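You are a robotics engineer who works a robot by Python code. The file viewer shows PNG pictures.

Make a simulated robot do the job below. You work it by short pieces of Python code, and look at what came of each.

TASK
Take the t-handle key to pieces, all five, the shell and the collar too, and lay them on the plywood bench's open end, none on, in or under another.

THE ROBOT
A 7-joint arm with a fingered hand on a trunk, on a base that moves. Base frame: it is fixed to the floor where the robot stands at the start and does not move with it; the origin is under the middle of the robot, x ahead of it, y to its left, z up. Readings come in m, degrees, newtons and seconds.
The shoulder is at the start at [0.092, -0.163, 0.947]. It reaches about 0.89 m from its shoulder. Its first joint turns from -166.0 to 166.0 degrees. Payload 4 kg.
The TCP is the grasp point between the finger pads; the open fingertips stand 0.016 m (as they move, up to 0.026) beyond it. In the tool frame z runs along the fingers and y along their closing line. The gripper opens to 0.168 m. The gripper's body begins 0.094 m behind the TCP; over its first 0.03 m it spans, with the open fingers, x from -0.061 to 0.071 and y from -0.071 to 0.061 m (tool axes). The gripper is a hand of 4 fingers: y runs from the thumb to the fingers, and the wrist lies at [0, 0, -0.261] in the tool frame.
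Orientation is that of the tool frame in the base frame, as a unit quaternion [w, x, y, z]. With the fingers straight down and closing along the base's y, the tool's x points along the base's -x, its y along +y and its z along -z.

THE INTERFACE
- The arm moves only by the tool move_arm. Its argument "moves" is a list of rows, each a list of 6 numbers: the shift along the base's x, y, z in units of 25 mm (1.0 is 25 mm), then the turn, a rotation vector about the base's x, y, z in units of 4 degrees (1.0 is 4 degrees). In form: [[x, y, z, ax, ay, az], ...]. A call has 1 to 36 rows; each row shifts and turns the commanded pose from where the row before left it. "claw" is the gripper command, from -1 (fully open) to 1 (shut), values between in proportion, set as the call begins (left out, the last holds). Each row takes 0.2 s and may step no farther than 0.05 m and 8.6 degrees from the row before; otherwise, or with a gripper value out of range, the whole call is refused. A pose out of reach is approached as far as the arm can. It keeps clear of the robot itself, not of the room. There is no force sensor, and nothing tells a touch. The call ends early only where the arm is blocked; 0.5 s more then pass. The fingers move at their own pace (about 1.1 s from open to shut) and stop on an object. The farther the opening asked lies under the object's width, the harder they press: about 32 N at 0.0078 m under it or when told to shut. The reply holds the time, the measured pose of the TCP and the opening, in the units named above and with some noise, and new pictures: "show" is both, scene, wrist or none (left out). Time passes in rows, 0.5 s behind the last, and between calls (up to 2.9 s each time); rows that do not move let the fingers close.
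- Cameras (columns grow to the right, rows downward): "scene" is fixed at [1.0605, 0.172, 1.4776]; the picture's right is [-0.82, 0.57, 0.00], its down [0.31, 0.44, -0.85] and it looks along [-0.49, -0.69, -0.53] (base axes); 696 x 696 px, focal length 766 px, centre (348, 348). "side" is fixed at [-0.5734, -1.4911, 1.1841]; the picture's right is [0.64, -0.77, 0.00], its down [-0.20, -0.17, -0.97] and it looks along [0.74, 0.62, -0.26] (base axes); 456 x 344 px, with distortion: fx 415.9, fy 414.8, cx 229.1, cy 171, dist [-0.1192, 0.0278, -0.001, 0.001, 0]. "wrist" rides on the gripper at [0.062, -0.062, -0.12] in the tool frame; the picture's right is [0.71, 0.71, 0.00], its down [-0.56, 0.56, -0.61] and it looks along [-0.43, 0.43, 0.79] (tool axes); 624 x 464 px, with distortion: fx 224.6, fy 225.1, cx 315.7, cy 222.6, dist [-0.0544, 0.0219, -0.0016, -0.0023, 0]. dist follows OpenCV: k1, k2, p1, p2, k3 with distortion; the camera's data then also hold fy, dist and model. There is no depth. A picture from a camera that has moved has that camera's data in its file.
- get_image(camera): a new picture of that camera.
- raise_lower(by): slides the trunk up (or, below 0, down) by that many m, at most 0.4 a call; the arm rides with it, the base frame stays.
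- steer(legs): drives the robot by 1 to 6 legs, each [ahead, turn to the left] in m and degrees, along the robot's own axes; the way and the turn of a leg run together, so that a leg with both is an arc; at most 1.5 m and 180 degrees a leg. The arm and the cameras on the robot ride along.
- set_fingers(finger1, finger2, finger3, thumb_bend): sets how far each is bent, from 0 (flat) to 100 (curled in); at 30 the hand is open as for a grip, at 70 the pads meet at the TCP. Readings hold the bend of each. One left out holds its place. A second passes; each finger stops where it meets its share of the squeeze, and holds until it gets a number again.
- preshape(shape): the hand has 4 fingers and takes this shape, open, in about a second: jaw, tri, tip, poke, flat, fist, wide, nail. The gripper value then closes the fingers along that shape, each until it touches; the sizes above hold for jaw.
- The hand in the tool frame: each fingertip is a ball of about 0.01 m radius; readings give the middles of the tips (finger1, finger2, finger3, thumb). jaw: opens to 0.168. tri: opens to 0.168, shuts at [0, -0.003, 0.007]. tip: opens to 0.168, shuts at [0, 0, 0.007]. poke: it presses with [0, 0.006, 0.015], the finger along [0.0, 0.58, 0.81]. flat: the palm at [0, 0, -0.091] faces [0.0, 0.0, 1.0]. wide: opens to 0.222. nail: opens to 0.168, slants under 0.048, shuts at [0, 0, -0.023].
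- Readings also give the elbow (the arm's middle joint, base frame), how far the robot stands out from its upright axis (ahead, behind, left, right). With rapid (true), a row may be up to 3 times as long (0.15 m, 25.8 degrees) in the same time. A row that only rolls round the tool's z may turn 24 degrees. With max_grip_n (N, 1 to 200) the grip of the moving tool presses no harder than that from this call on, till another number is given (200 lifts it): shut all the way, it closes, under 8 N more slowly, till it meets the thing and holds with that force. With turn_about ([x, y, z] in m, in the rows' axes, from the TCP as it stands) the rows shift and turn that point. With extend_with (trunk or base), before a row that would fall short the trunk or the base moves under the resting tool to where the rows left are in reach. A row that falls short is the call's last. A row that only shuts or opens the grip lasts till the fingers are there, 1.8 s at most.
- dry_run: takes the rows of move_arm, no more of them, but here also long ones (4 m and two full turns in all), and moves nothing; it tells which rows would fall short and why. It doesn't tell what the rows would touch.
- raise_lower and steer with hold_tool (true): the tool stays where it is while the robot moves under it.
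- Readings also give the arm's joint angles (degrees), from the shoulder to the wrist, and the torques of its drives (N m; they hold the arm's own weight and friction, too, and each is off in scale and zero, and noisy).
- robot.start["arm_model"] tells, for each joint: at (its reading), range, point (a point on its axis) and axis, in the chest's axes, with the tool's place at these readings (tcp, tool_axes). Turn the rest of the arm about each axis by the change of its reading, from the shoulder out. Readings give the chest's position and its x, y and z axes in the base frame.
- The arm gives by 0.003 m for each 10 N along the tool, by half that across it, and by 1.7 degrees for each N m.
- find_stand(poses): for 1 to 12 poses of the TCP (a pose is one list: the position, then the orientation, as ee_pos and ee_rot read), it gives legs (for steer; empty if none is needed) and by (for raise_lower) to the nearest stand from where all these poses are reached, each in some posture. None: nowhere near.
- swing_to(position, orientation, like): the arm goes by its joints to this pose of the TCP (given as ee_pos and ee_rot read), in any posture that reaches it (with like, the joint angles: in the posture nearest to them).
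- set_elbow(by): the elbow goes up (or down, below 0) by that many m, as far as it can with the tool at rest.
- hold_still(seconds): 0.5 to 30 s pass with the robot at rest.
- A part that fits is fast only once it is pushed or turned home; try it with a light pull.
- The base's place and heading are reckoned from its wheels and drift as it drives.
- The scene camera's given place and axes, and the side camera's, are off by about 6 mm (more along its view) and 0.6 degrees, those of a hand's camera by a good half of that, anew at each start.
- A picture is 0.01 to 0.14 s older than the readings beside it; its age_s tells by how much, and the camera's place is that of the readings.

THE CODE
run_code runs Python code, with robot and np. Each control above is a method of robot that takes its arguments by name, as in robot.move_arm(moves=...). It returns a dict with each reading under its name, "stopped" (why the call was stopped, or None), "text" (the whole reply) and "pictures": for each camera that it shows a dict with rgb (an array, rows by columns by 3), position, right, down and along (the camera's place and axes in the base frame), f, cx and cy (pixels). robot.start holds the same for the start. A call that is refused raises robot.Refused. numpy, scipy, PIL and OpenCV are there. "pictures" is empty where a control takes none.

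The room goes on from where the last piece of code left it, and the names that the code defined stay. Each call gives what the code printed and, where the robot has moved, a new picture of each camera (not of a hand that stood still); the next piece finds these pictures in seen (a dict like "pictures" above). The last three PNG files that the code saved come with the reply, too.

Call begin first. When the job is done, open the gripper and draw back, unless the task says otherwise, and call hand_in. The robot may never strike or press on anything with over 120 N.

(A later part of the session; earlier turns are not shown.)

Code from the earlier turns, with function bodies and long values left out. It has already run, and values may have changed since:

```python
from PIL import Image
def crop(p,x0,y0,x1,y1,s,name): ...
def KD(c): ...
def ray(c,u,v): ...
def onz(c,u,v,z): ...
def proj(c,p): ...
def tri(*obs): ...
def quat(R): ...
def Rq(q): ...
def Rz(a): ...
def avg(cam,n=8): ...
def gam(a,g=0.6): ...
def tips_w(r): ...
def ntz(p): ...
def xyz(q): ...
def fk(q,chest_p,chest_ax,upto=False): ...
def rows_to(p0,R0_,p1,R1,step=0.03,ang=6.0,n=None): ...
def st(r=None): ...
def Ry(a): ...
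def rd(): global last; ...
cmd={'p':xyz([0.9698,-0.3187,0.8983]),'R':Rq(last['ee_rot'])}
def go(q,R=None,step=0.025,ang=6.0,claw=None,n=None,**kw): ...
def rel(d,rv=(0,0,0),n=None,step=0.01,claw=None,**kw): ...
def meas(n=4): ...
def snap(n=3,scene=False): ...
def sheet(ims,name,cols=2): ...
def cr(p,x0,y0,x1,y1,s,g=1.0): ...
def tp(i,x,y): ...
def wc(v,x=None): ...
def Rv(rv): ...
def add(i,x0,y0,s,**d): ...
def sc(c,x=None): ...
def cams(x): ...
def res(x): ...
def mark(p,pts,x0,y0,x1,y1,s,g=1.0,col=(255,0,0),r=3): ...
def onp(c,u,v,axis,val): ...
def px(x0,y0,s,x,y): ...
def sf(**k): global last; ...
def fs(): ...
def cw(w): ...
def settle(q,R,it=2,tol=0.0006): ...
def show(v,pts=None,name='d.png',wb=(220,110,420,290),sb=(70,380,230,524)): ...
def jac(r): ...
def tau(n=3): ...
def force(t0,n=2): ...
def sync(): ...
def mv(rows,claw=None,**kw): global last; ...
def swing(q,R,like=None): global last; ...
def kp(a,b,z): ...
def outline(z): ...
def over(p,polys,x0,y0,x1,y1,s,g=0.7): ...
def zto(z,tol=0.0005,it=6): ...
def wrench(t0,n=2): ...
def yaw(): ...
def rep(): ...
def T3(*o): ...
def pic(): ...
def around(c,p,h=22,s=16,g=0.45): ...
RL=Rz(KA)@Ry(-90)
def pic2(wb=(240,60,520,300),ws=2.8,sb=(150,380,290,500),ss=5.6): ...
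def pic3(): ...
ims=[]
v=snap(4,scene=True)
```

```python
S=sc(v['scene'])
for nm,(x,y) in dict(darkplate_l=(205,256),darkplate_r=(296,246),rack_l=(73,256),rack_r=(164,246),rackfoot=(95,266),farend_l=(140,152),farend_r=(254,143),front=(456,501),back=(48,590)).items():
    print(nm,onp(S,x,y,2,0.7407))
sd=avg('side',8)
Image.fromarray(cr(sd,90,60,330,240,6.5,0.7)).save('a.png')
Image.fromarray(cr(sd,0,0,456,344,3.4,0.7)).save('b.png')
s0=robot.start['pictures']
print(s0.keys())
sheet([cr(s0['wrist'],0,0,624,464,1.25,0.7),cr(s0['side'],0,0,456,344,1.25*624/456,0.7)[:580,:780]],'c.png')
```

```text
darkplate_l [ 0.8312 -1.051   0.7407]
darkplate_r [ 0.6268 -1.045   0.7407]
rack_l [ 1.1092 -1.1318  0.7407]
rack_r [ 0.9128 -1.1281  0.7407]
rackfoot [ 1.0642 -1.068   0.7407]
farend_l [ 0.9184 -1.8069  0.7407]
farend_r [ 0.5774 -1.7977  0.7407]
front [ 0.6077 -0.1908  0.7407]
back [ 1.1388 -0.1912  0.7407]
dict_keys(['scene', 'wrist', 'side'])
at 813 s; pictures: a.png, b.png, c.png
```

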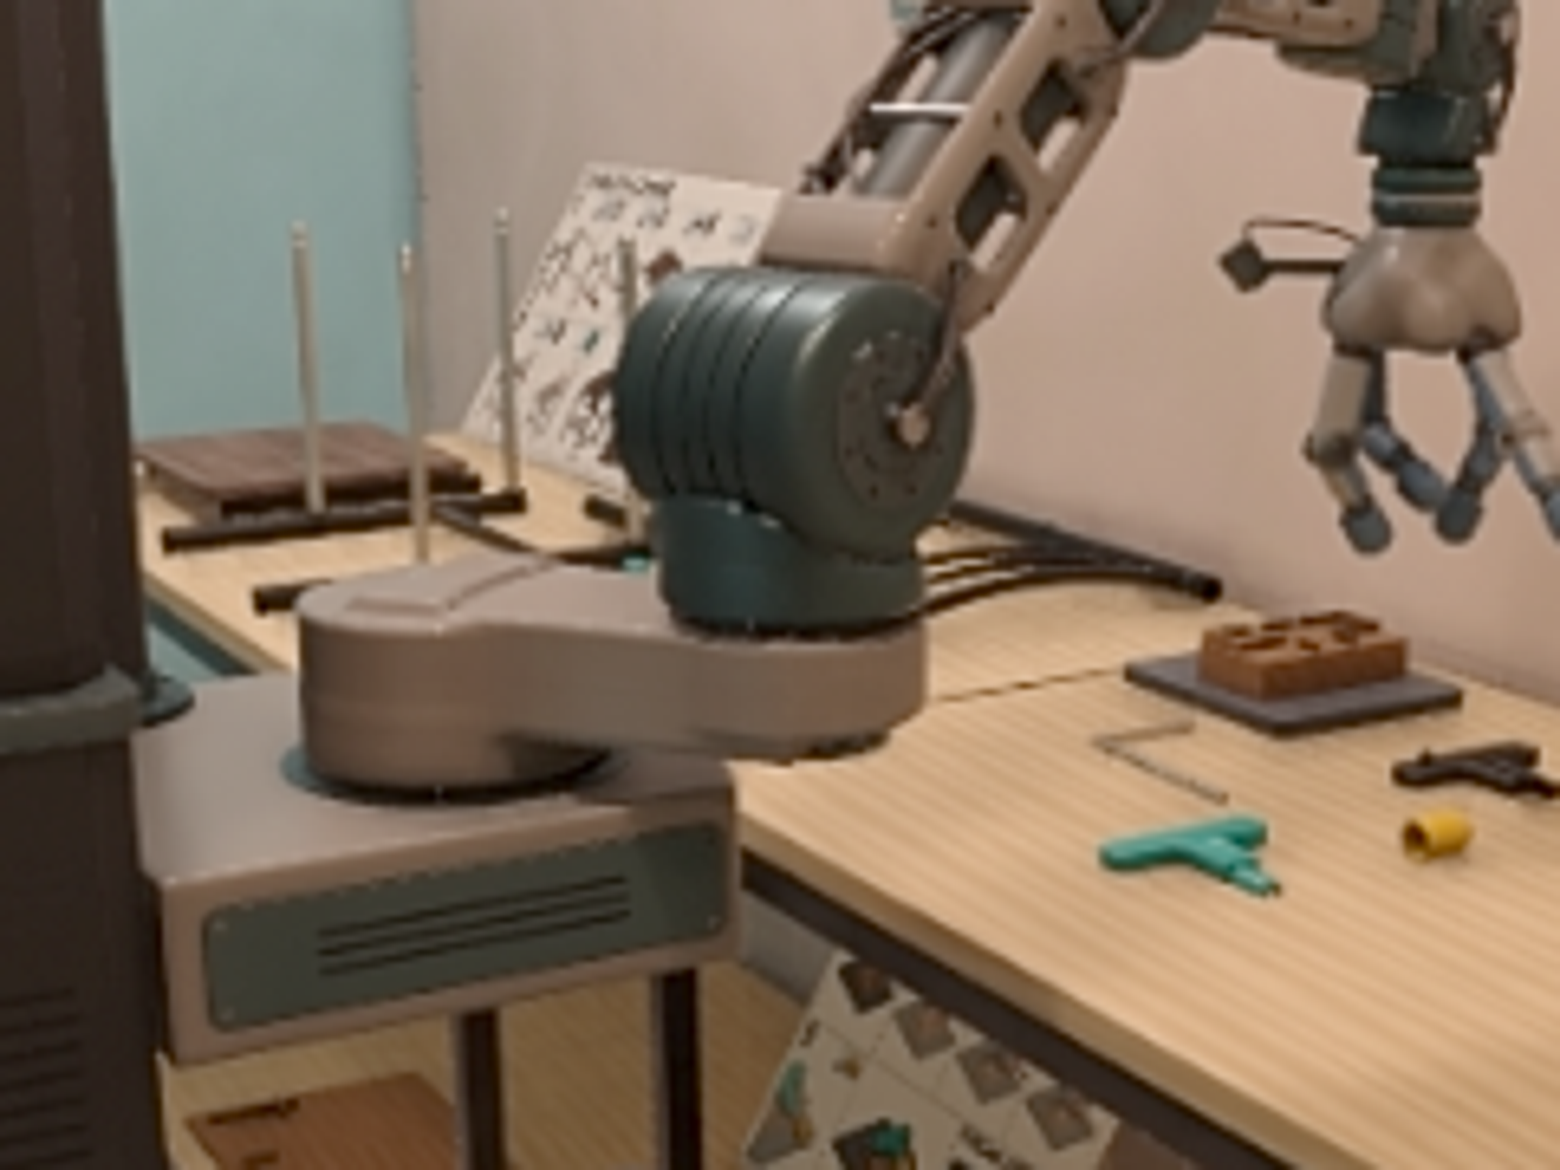

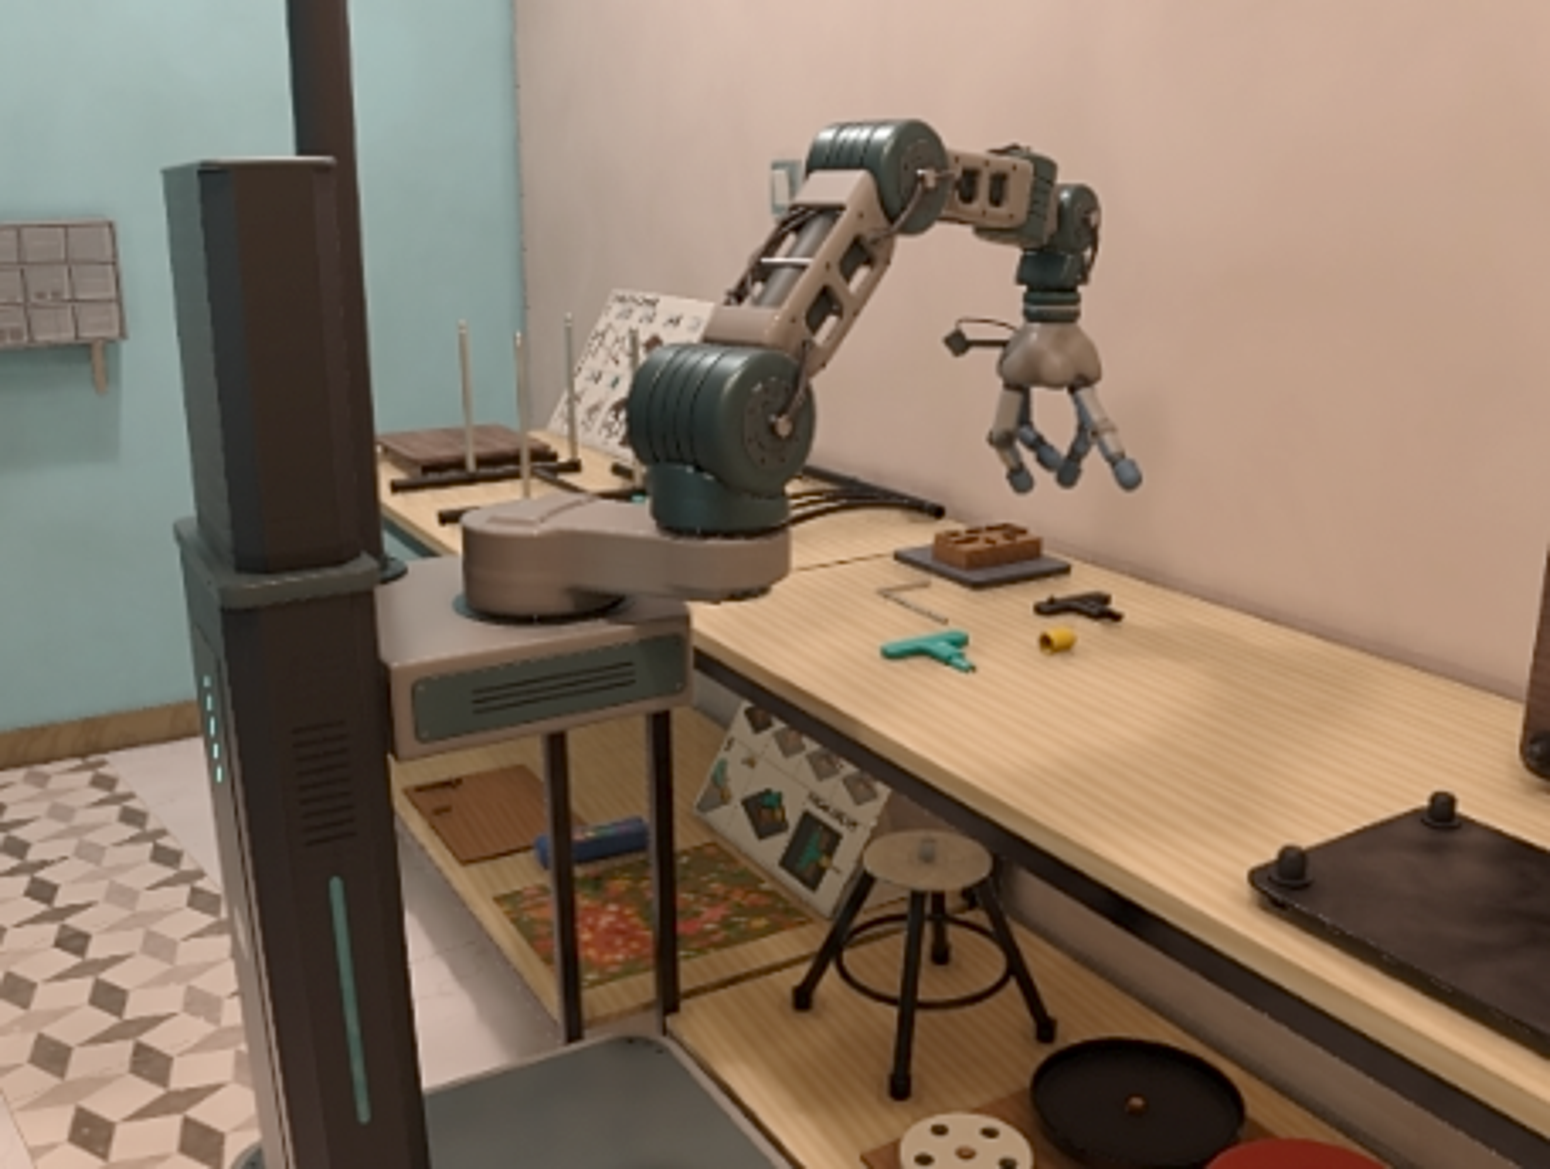

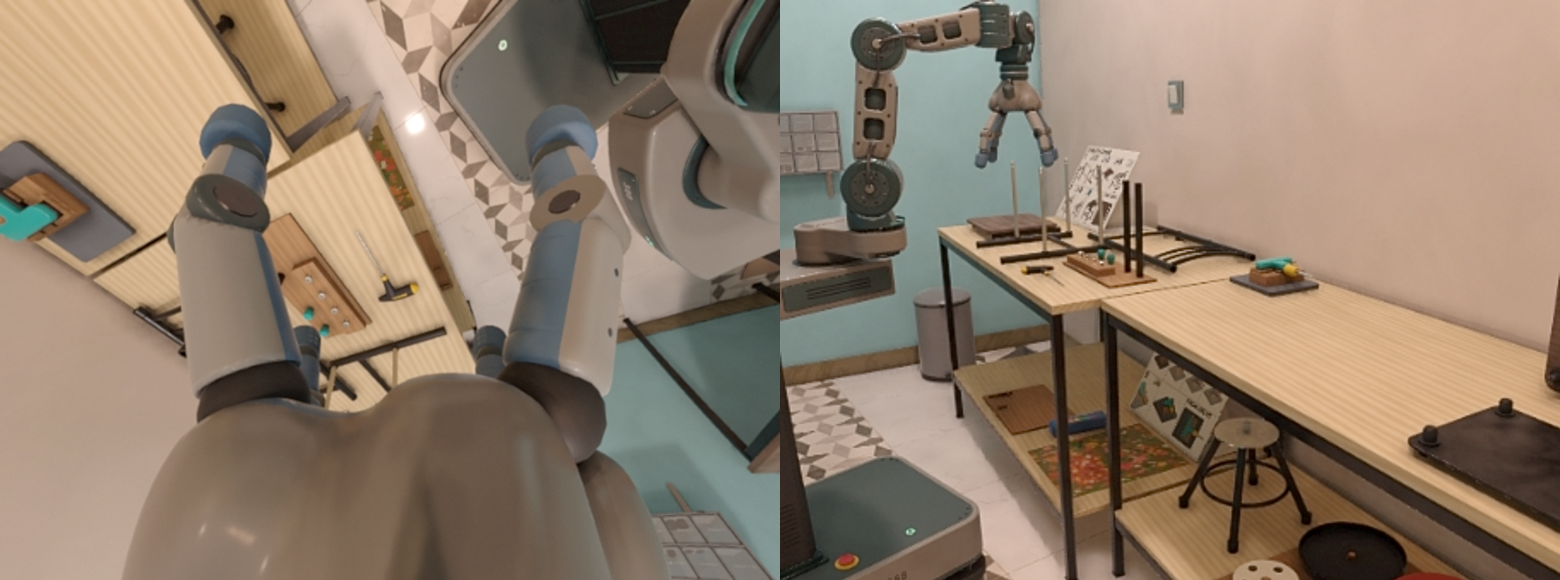

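```python
print('black thing',onp(S,693,437,2,0.0),'drawer leg',onp(S,385,302,2,0.0),onp(S,437,351,2,0.0))
print('start pose',ntz(robot.start['ee_pos']),robot.start['joint angles'],robot.start['trunk travel left (down, up)'])
am=robot.start['arm_model']; print(am)
go([0.85,-0.55,1.0],RL)
last=robot.preshape(shape='fist'); fs()
go([0.80,-0.60,1.10],Ry(90+0)@np.eye(3) if False else RL)
st()
```

```text
black thing [-0.563  -0.9284  0.    ] drawer leg [ 0.0625 -1.9847  0.    ] [ 0.0015 -1.5959  0.    ]
start pose [ 0.437  -0.1328  1.0649] [78.8, -45.7, -0.3, 90.3, -53.9, 90.0, -69.1] [-0.511, 0.079]
{'at': [78.77, -45.73, -0.32, 90.32, -53.91, 89.99, -69.14], 'range': [[-164.0, 164.0], [-135.0, 135.0], [-84.0, 118.0], [2.0, 147.0], [-84.0, 84.0], [-115.0, 115.0], [-172.0, 172.0]], 'point': [[0.06, 0.0001, -0.1597], [0.0924, -0.1628, -0.0797], [0.0924, -0.1628, 0.0001], [0.1213, -0.1815, 0.2625], [0.2986, -0.2968, 0.2985], [0.3686, -0.2702, 0.2985], [0.3686, -0.2702, 0.2285]], 'axis': [[0.0, -0.0001, -1.0], [0.0, -0.0001, -1.0], [0.5451, 0.8384, -0.0001], [0.5451, 0.8384, -0.0001], [-0.0001, 0.0, -1.0], [-0.3563, 0.9344, 0.0], [0.0, 0.0, -1.0]], 'slides': [False, False, False, False, False, False, False], 'tcp': [0.3686, -0.2702, 0.0377], 'tool_axes': [[-1.0, -0.0002, 0.0], [-0.0002, 1.0, 0.0], [0.0, 0.0, -1.0]]}
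0.0 fist [100.0, 96.0, 84.0, 68.0] [[-0.0265, -0.0004, -0.0824], [0.0005, -0.0303, -0.041], [0.0113, 0.0006, -0.0218], [-0.0001, -0.0251, 0.0139]]
t 818.2 ntz [ 0.8001 -0.5991  1.1004] rv [ -0.1   -0.15 -91.12] w 0.0 stop None 
  q [49.7, -56.0, 3.4, 74.9, -0.4, 101.7, 7.2] tau [-0.33, 0.54, -7.36, -6.21, -0.02, 0.2, 0.03] 
  bend [100.0, 98.0, 86.0, 68.0] tips [[-0.0242, -0.0004, -0.0925], [0.0001, -0.0326, -0.0442], [0.0122, 0.0003, -0.0235], [0.0004, -0.0243, 0.0116]]
at 818 s; pictures: scene, wrist, side
```

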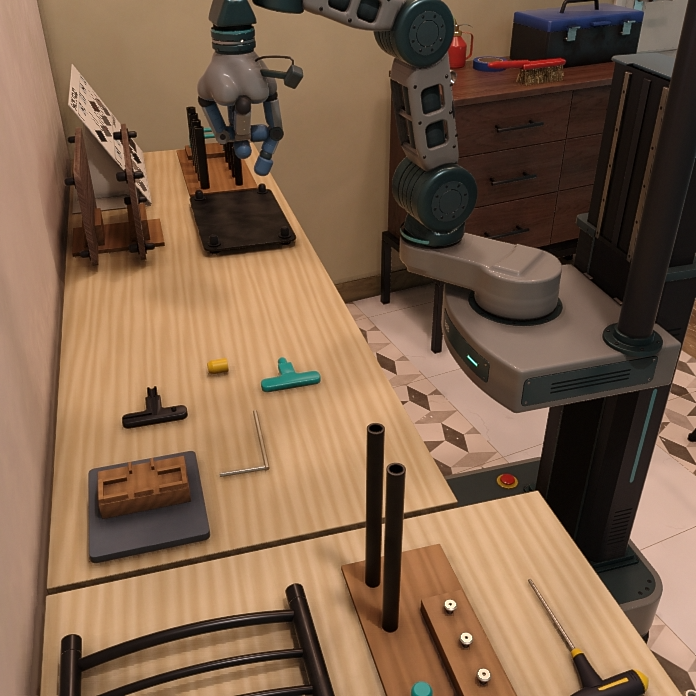

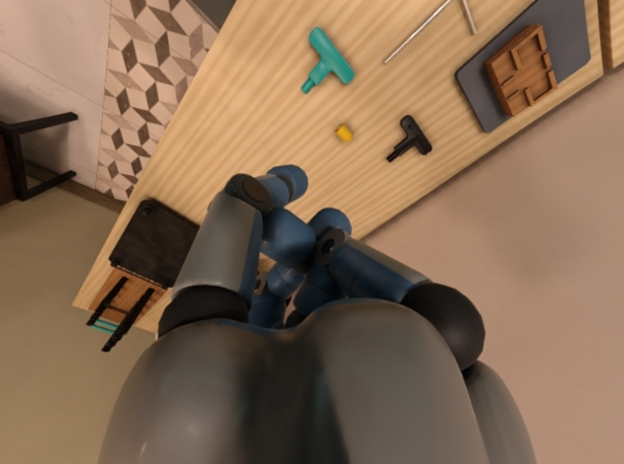

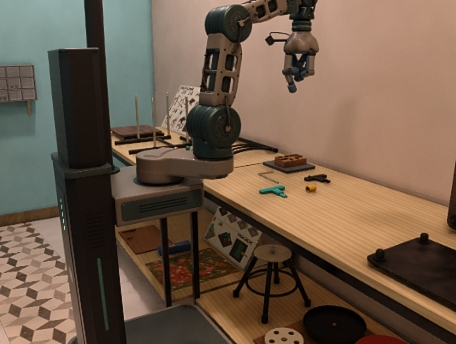

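```python
go([0.66,-0.30,1.15],RL)
go([0.66,-0.30,1.15],Ry(-160))
go([0.66,-0.30,1.15],Ry(-225))
st()
w=avg('wrist',3)
Image.fromarray(cr(w,0,0,624,464,2.4,0.7)).save('a.png')
```

```text
t 827.3 ntz [ 0.6608 -0.2995  1.1494] rv [  0.02  -0.14 134.98] w 0.0 stop None 
  q [-32.6, -6.0, -21.3, 88.3, 0.1, 112.9, 173.0] tau [-0.1, 0.52, -2.33, -5.56, 0.03, -0.1, -0.01] 
  bend [100.0, 98.0, 86.0, 68.0] tips [[-0.0242, -0.0004, -0.0925], [0.0004, -0.0321, -0.0456], [0.0122, 0.0003, -0.0235], [-0.0002, -0.0232, 0.0125]]
at 827 s; pictures: scene, wrist, side, a.png
```

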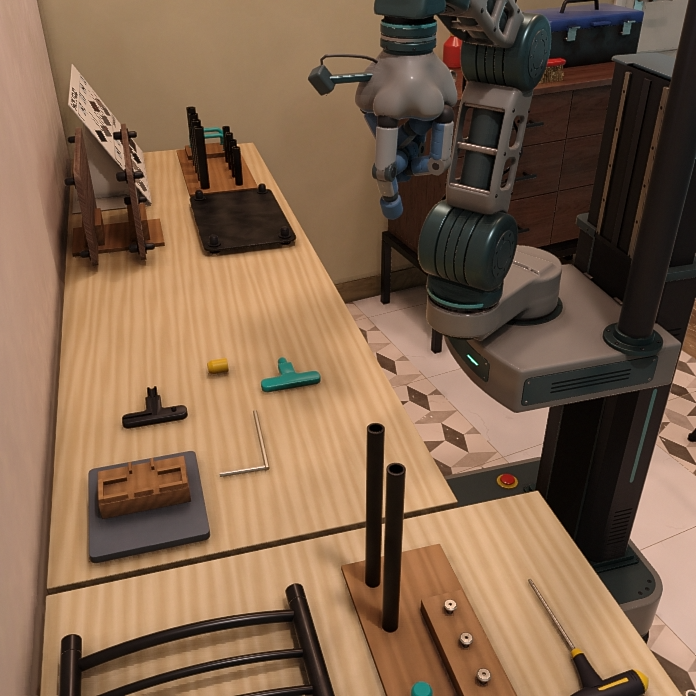

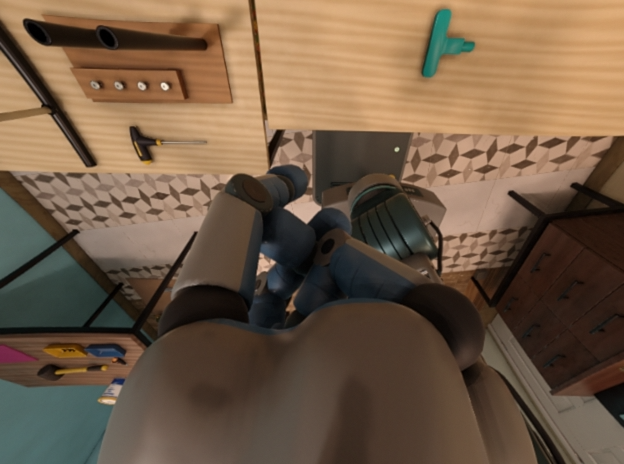

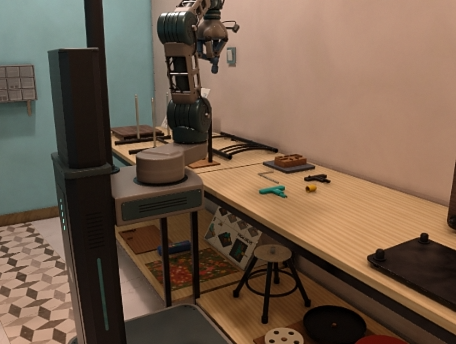

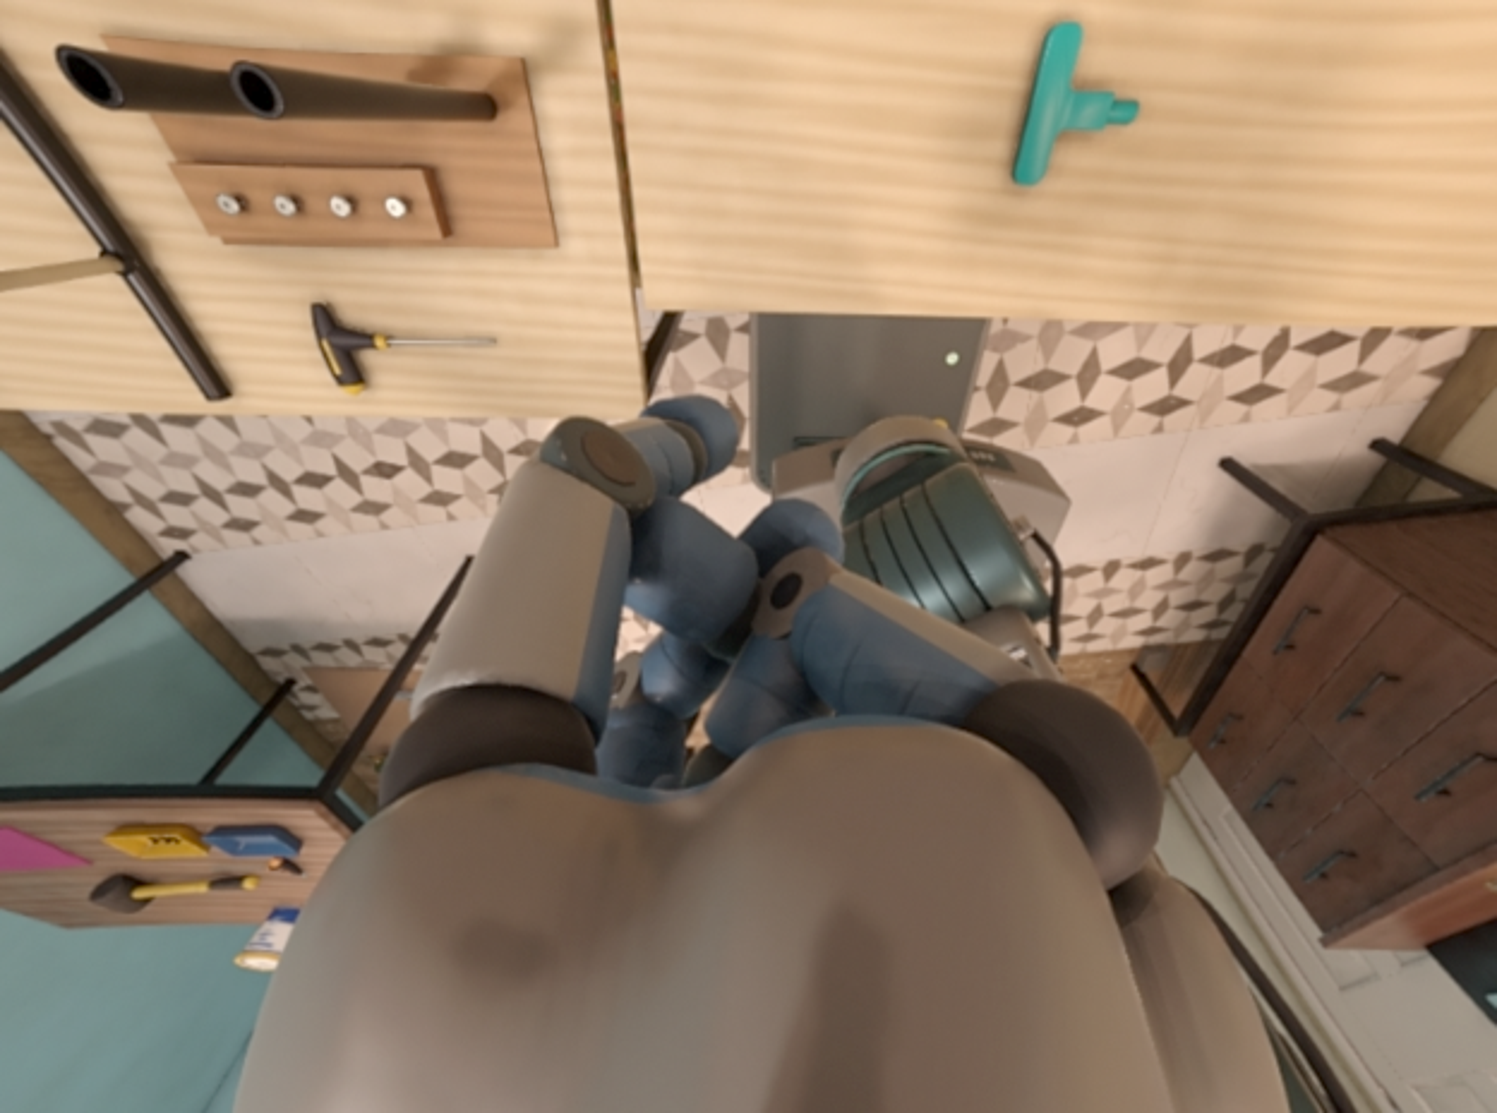

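```python
print('table legs',onp(w,470/2.4,560/2.4,2,0.0),onp(w,183/2.4,555/2.4,2,0.0),onp(w,290/2.4,683/2.4,2,0.0))
last=robot.preshape(shape='wide')
go([0.62,-0.18,1.17],Ry(-205))
go([0.52,-0.15,1.2],Rv([0,28,0])@Ry(-205))
st()
w=avg('wrist',3)
pts=[xyz([n_,t_,0]) for n_ in (0,-0.25,-0.5,-0.75) for t_ in (-0.8,-0.4,0,0.4)]
Image.fromarray(mark(w,pts,0,0,624,464,2.4,0.7)).save('a.png')
```

```text
table legs [-0.3399  0.6036  0.    ] [-0.3229  1.5217  0.    ] [-0.9798  1.5419 -0.    ]
time: 830.8
ee_pos: [0.5248, -0.3759, 1.1669]
ee_rot: [-0.003, 0.925, -0.379, 0.001]
gripper_width: 0.2204
shape: wide
bend: [7.0, 10.0, 7.0, 4.0]
fingertips: [[0.122, 0.0003, -0.0112], [-0.0006, 0.119, -0.0103], [-0.1215, 0.0003, -0.0112], [-0.0001, -0.1209, -0.0107]]
joint angles: [-61.1, 13.7, -7.8, 72.4, 0.5, 115.1, 161.6]
joint torques: [-0.13, 0.32, -4.84, -5.13, 0.15, -0.09, -0.05]
elbow: [0.308, -0.4911, 1.2716]
out of reach, approached as far as the arm can: row 1 (row 1: joint 6 at its end (1 is at the shoulder); short by 0.023 m and 6.0 degrees)
joints allow a turn about the tool's z of: [10.0, -350.0]
trunk travel left (down, up): [-0.491, 0.099]
robot x, y, heading: [0.1267, -0.5778, -20.0]
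stands out: [0.433, 0.26, 0.452, 0.267]
chest position: [0.1266, -0.5779, 1.0078]
chest axes: [[0.9398, -0.3417, 0.0], [0.3417, 0.9398, -0.0002], [0.0001, 0.0001, 1.0]] 0.10946489979164475 28.133734492749806
Traceback (most recent call last):
  File "code85", line 4, in <module>
    go([0.52,-0.15,1.2],Rv([0,28,0])@Ry(-205))
    ~~^^^^^^^^^^^^^^^^^^^^^^^^^^^^^^^^^^^^^^^^
  File "code10", line 18, in go
    return mv(rows_to(cmd['p'],cmd['R'],xyz(q),R,step,ang,n),claw,**kw)
  File "code27", line 16, in mv
    print(last['text'],e,ea); cmd['p']=np.array(last['ee_pos']); cmd['R']=Rq(last['ee_rot']); raise RuntimeError('move incomplete')
                                                                                              ^^^^^^^^^^^^^^^^^^^^^^^^^^^^^^^^^^^^^
RuntimeError: move incomplete
at 831 s; pictures: scene, wrist, side
```

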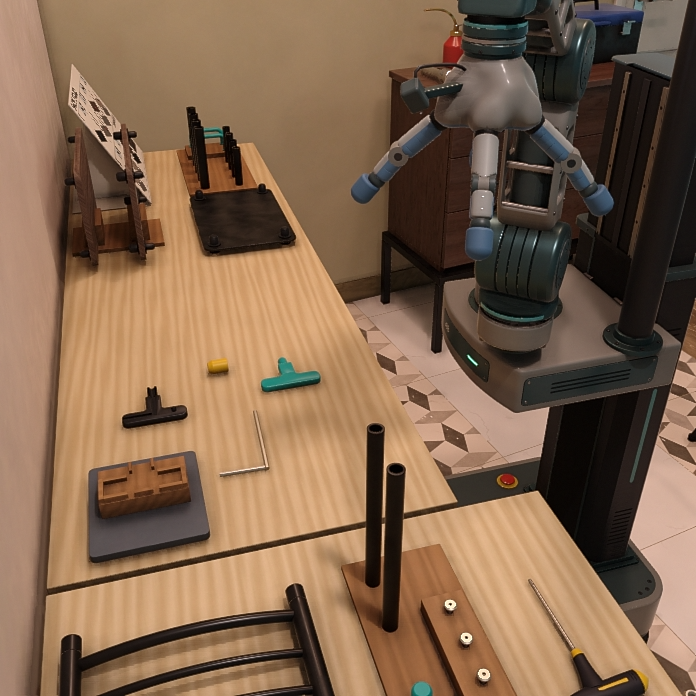

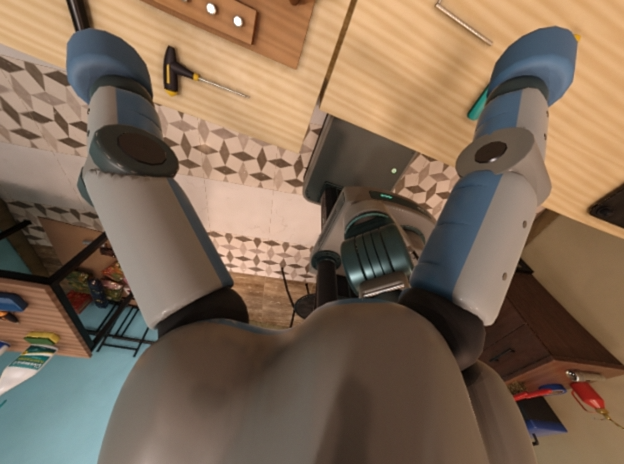

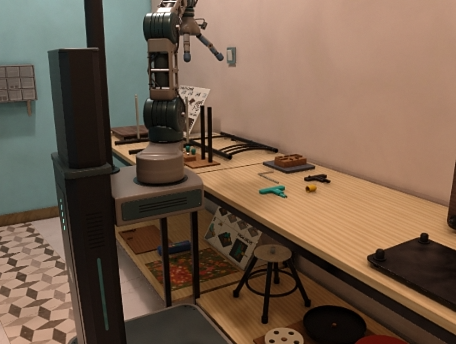

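```python
rd(); sync()
w=avg('wrist',3)
pts=[xyz([n_,t_,0]) for n_ in (0,-0.25,-0.5,-0.75) for t_ in (-0.8,-0.4,0,0.4)]
Image.fromarray(mark(w,pts,150,150,450,380,5,0.6)).save('a.png')
for p in [(283,266),(290,325),(300,300)]: print(onp(w,*p,2,0.0))
```

```text
[-0.776  -0.3816  0.    ]
[-1.73   -0.7128  0.    ]
[-1.2109 -0.6702  0.    ]
at 833 s; pictures: scene, wrist, side, a.png
```

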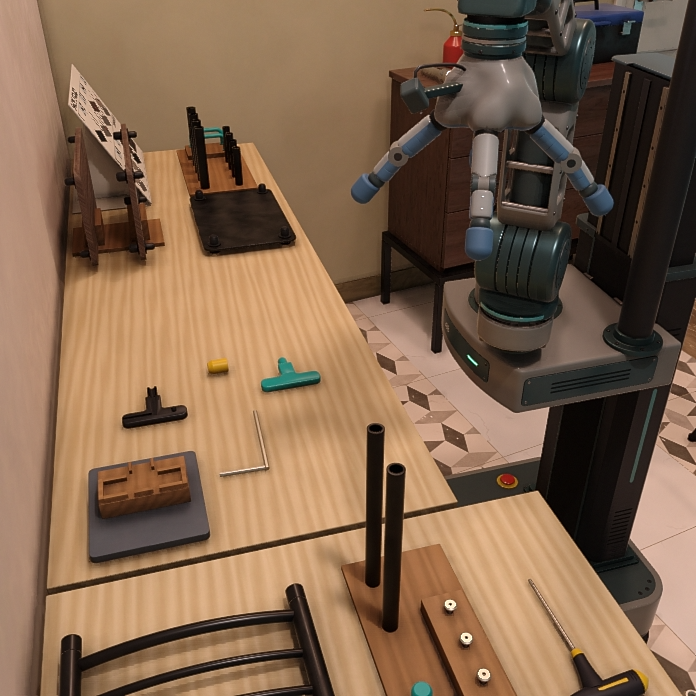

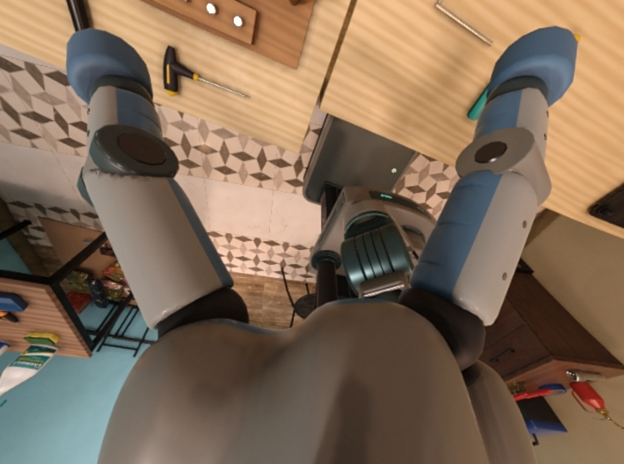

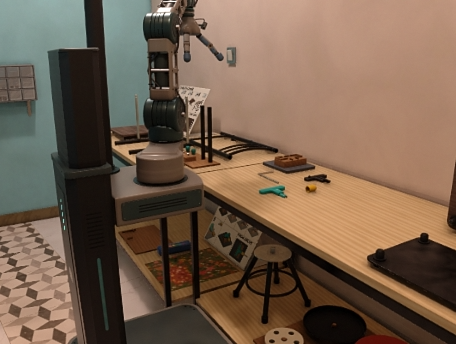

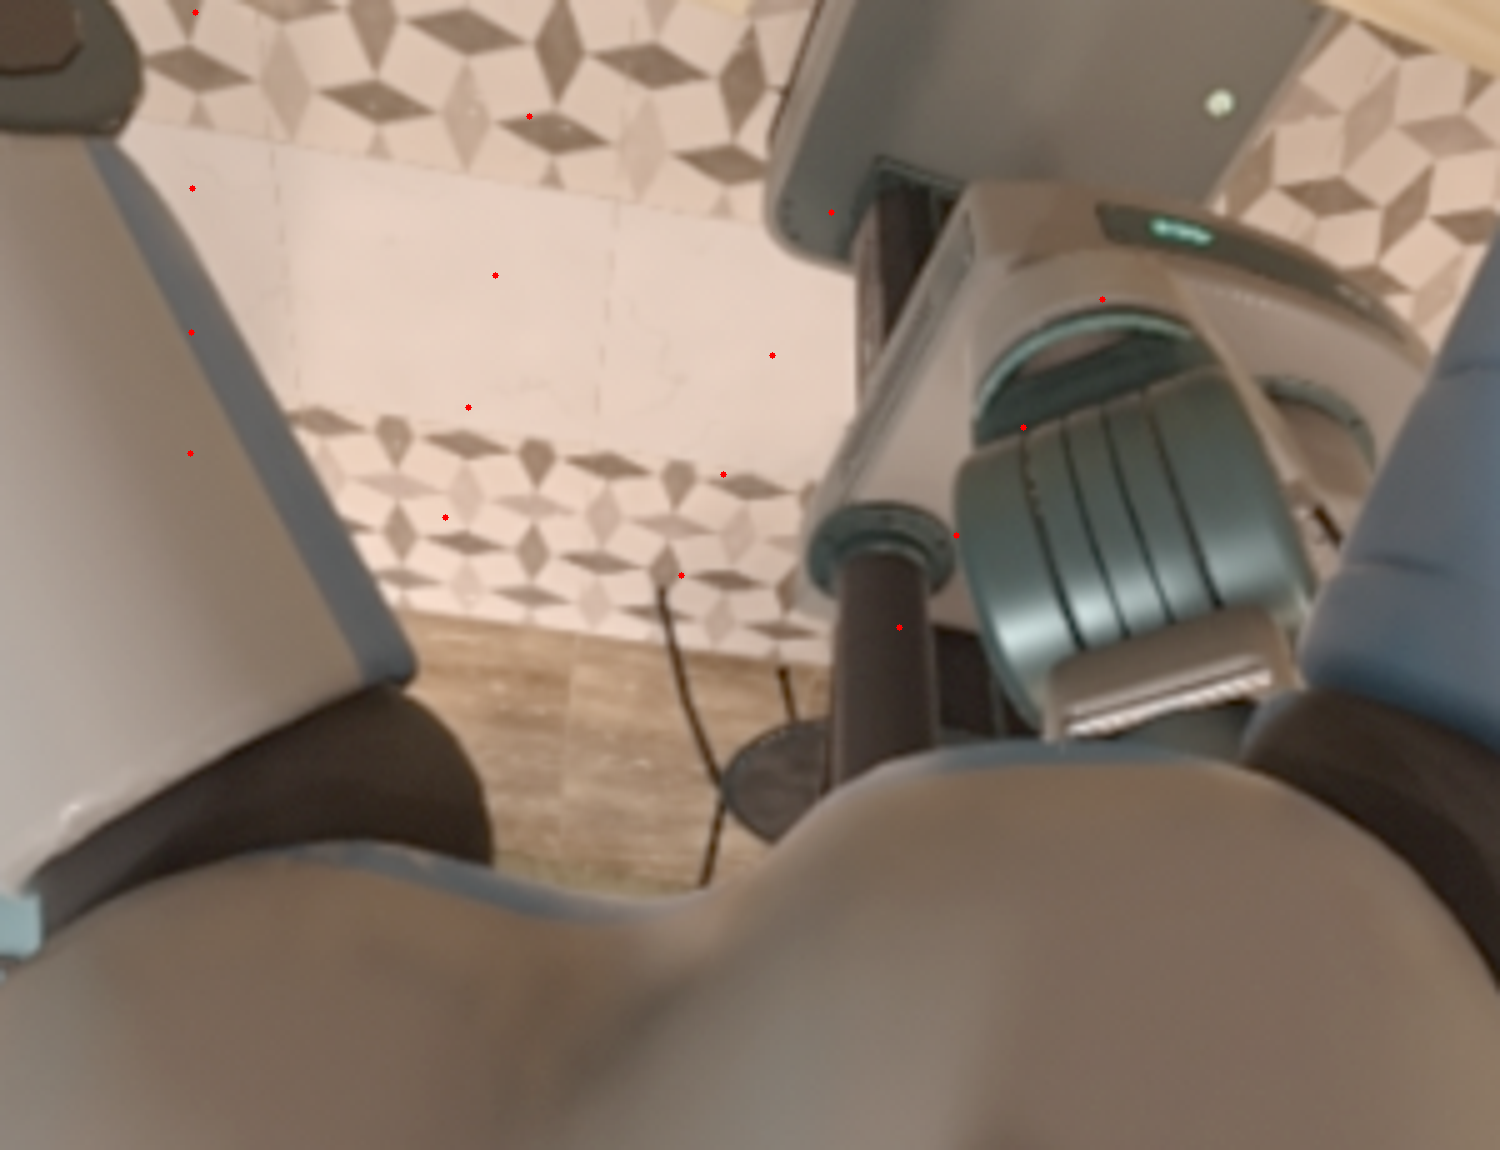

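```python
go([0.68,-0.30,1.12],Ry(-205))
last=robot.preshape(shape='jaw')
go([0.75,-0.50,1.12],Ry(-205)); st(); print(last['stands out'],ntz(last['elbow']))
last=robot.steer(legs=[[-0.36,0]]); sync(); print(last['text'])
```

```text
t 837.7 ntz [ 0.7509 -0.5003  1.1221] rv [ -0.47  -0.08 154.99] w 0.1673 stop None 
  q [-12.1, 19.4, -17.9, 91.5, 0.1, 106.0, 107.1] tau [-0.25, 0.5, -3.28, -5.31, 0.03, -0.2, 0.02] 
  bend [30.0, 30.0, 30.0, 29.0] tips [[0.0944, -0.0006, 0.0057], [0.0003, 0.0937, 0.0073], [-0.0941, -0.0003, 0.0056], [-0.0001, -0.0937, 0.0059]]
[0.548, 0.26, 0.267, 0.267] [ 0.487  -0.4654  1.2671]
time: 841.9
ee_pos: [0.1979, -0.6003, 1.1224]
ee_rot: [0.001, 0.924, -0.381, 0.002]
gripper_width: 0.1673
shape: jaw
bend: [30.0, 30.0, 30.0, 29.0]
fingertips: [[0.0944, -0.0006, 0.0057], [0.0003, 0.0937, 0.0073], [-0.0941, -0.0003, 0.0056], [-0.0001, -0.0937, 0.0059]]
joint angles: [-12.1, 19.4, -17.8, 91.4, -0.2, 106.1, 107.4]
joint torques: [-0.16, 0.12, -3.36, -5.65, 0.05, -0.03, 0.01]
elbow: [-0.0368, -0.4769, 1.2714]
trunk travel left (down, up): [-0.491, 0.099]
robot x, y, heading: [-0.2192, -0.456, -20.0]
stands out: [0.548, 0.261, 0.267, 0.267]
chest position: [-0.2183, -0.4542, 1.0059]
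chest axes: [[0.9385, -0.3453, 0.0], [0.3453, 0.9385, -0.0001], [0.0, 0.0001, 1.0]]
at 842 s; pictures: scene, wrist, side
```

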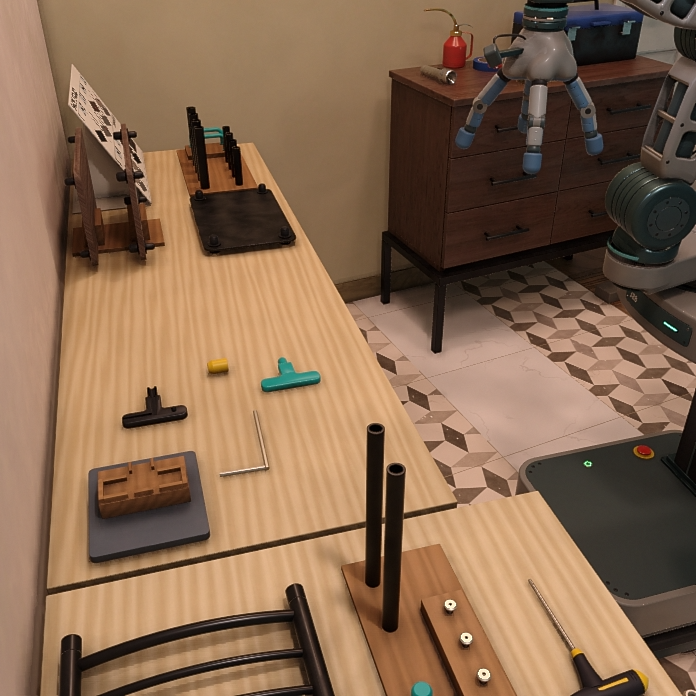

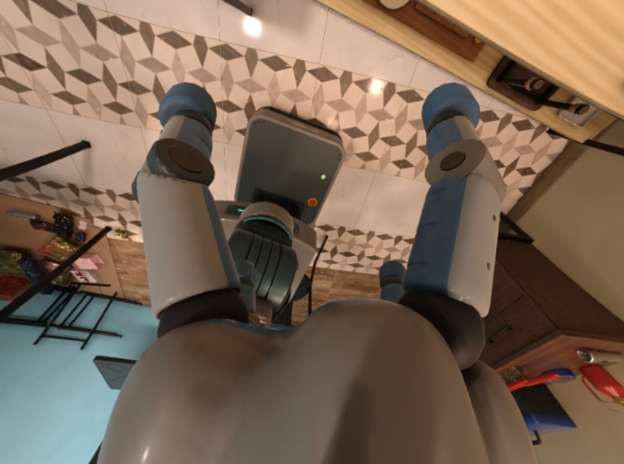

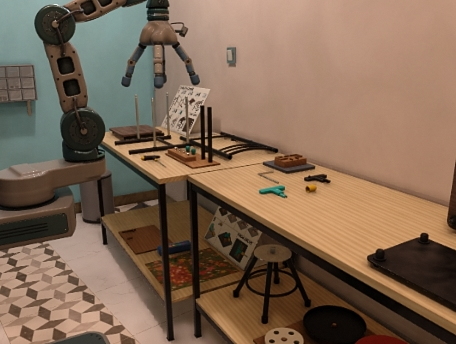

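```python
w=avg('wrist',3)
Image.fromarray(cr(w,200,90,440,330,6,0.6)).save('a.png')
print('chair leg',onp(w,326,237,2,0.0), 'bench leg',onp(w,250,12,2,0.0))
print(ntz(np.array([*last['robot x, y, heading'][:2],0])))
```

```text
chair leg [-0.5349 -0.9145  0.    ] bench leg [ 0.5063 -0.1776  0.    ]
[-0.0553 -0.5029  0.    ]
at 842 s; pictures: a.png
```

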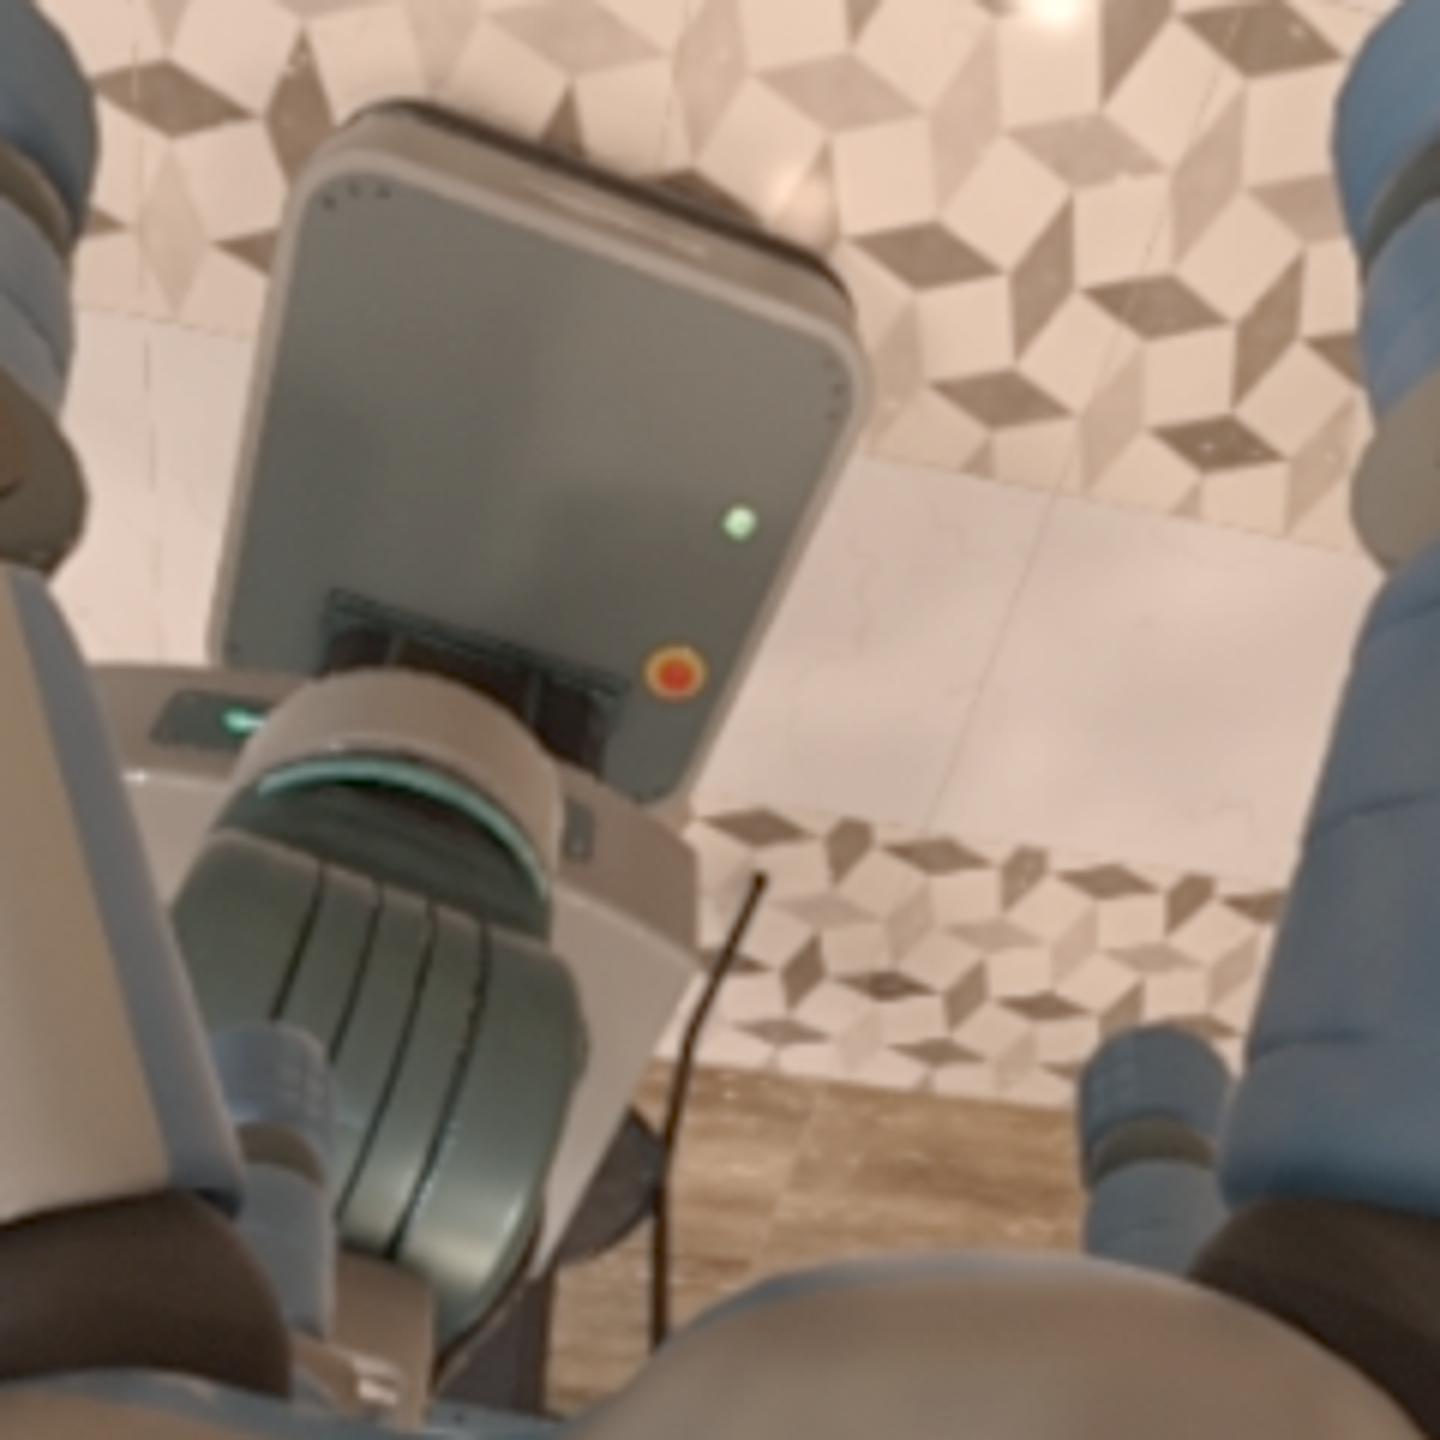

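```python
last=robot.steer(legs=[[0,65]]); sync(); print(last['text'])
def Rlook(az,pitch,roll=0):
    # tool z horizontal at azimuth az (ntz), pitched down by pitch, camera on top
    return Rz(az)@Rv([0,-(90-pitch),0])@Ry(135+roll)
R=Rlook(65,5); print(ntz(R[:,2]),ntz(R@np.array([0.062,-0.062,-0.12])))
rows=rows_to(cmd['p'],cmd['R'],xyz([0.30,0.26,1.0]),R,0.025,6.0,None)
print(len(rows)); print(robot.dry_run(moves=[[float(x) for x in r] for r in rows])['text'])
```

```text
time: 849.9
ee_pos: [0.198, -0.3057, 1.1216]
ee_rot: [0.0, 0.999, -0.049, 0.002]
gripper_width: 0.1673
shape: jaw
bend: [30.0, 30.0, 30.0, 29.0]
fingertips: [[0.0944, -0.0006, 0.0057], [0.0003, 0.0937, 0.0073], [-0.0941, -0.0003, 0.0056], [-0.0001, -0.0937, 0.0059]]
joint angles: [-12.1, 19.4, -17.8, 91.4, -0.2, 106.0, 107.4]
joint torques: [-0.03, 0.1, -3.28, -5.69, 0.04, -0.05, -0.01]
elbow: [-0.0639, -0.3579, 1.2681]
trunk travel left (down, up): [-0.491, 0.099]
robot x, y, heading: [-0.2163, -0.4548, 18.8]
stands out: [0.549, 0.255, 0.267, 0.267]
chest position: [-0.2186, -0.4542, 1.0059]
chest axes: [[0.9462, 0.3236, 0.0], [-0.3236, 0.9462, -0.0001], [0.0, 0.0001, 1.0]]
[ 0.421   0.9029 -0.0872] [-0.0473 -0.1014  0.0978]
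20
every row is in reach
fingertips at the last pose, as now bent (base frame): [[0.425, 0.108, 1.066], [0.417, 0.1, 0.933], [0.321, 0.193, 0.933], [0.33, 0.201, 1.066]]
at 850 s; pictures: scene, wrist, side
```

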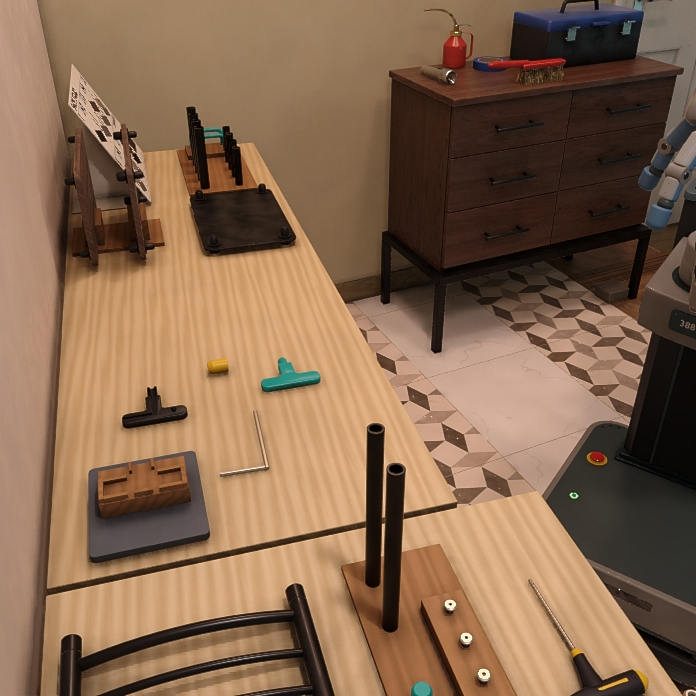

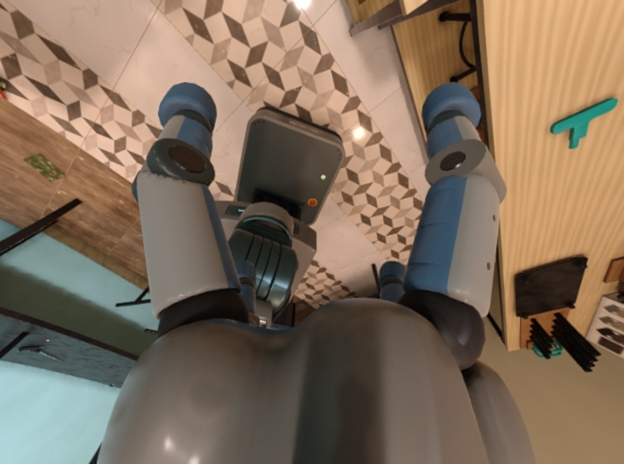

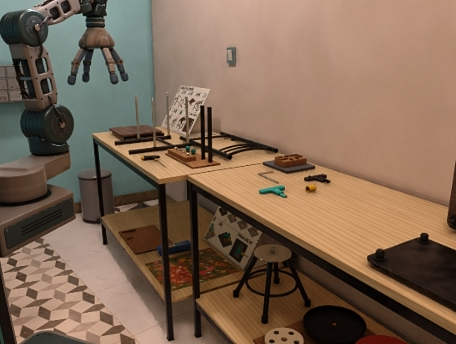

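```python
print(last['stopped'])
w2=avg('wrist',4)
Image.fromarray(cr(w2,180,60,460,340,5.5,0.55)).save('a.png')
Image.fromarray(cr(avg('scene',3),480,300,696,696,4,0.6)).save('b.png')
print('chair leg?',onp(w2,374,265,2,0.0))
for p in [(258,110),(343,143),(237,200),(316,222)]: print(onp(w2,*p,2,0.2))
```

```text
None
chair leg? [ 0.0164 -1.6006  0.    ]
[ 0.0204 -0.1939  0.2   ]
[ 0.2648 -0.5079  0.2   ]
[-0.3706 -0.4821  0.2   ]
[-0.0811 -0.836   0.2   ]
at 850 s; pictures: a.png, b.png
```

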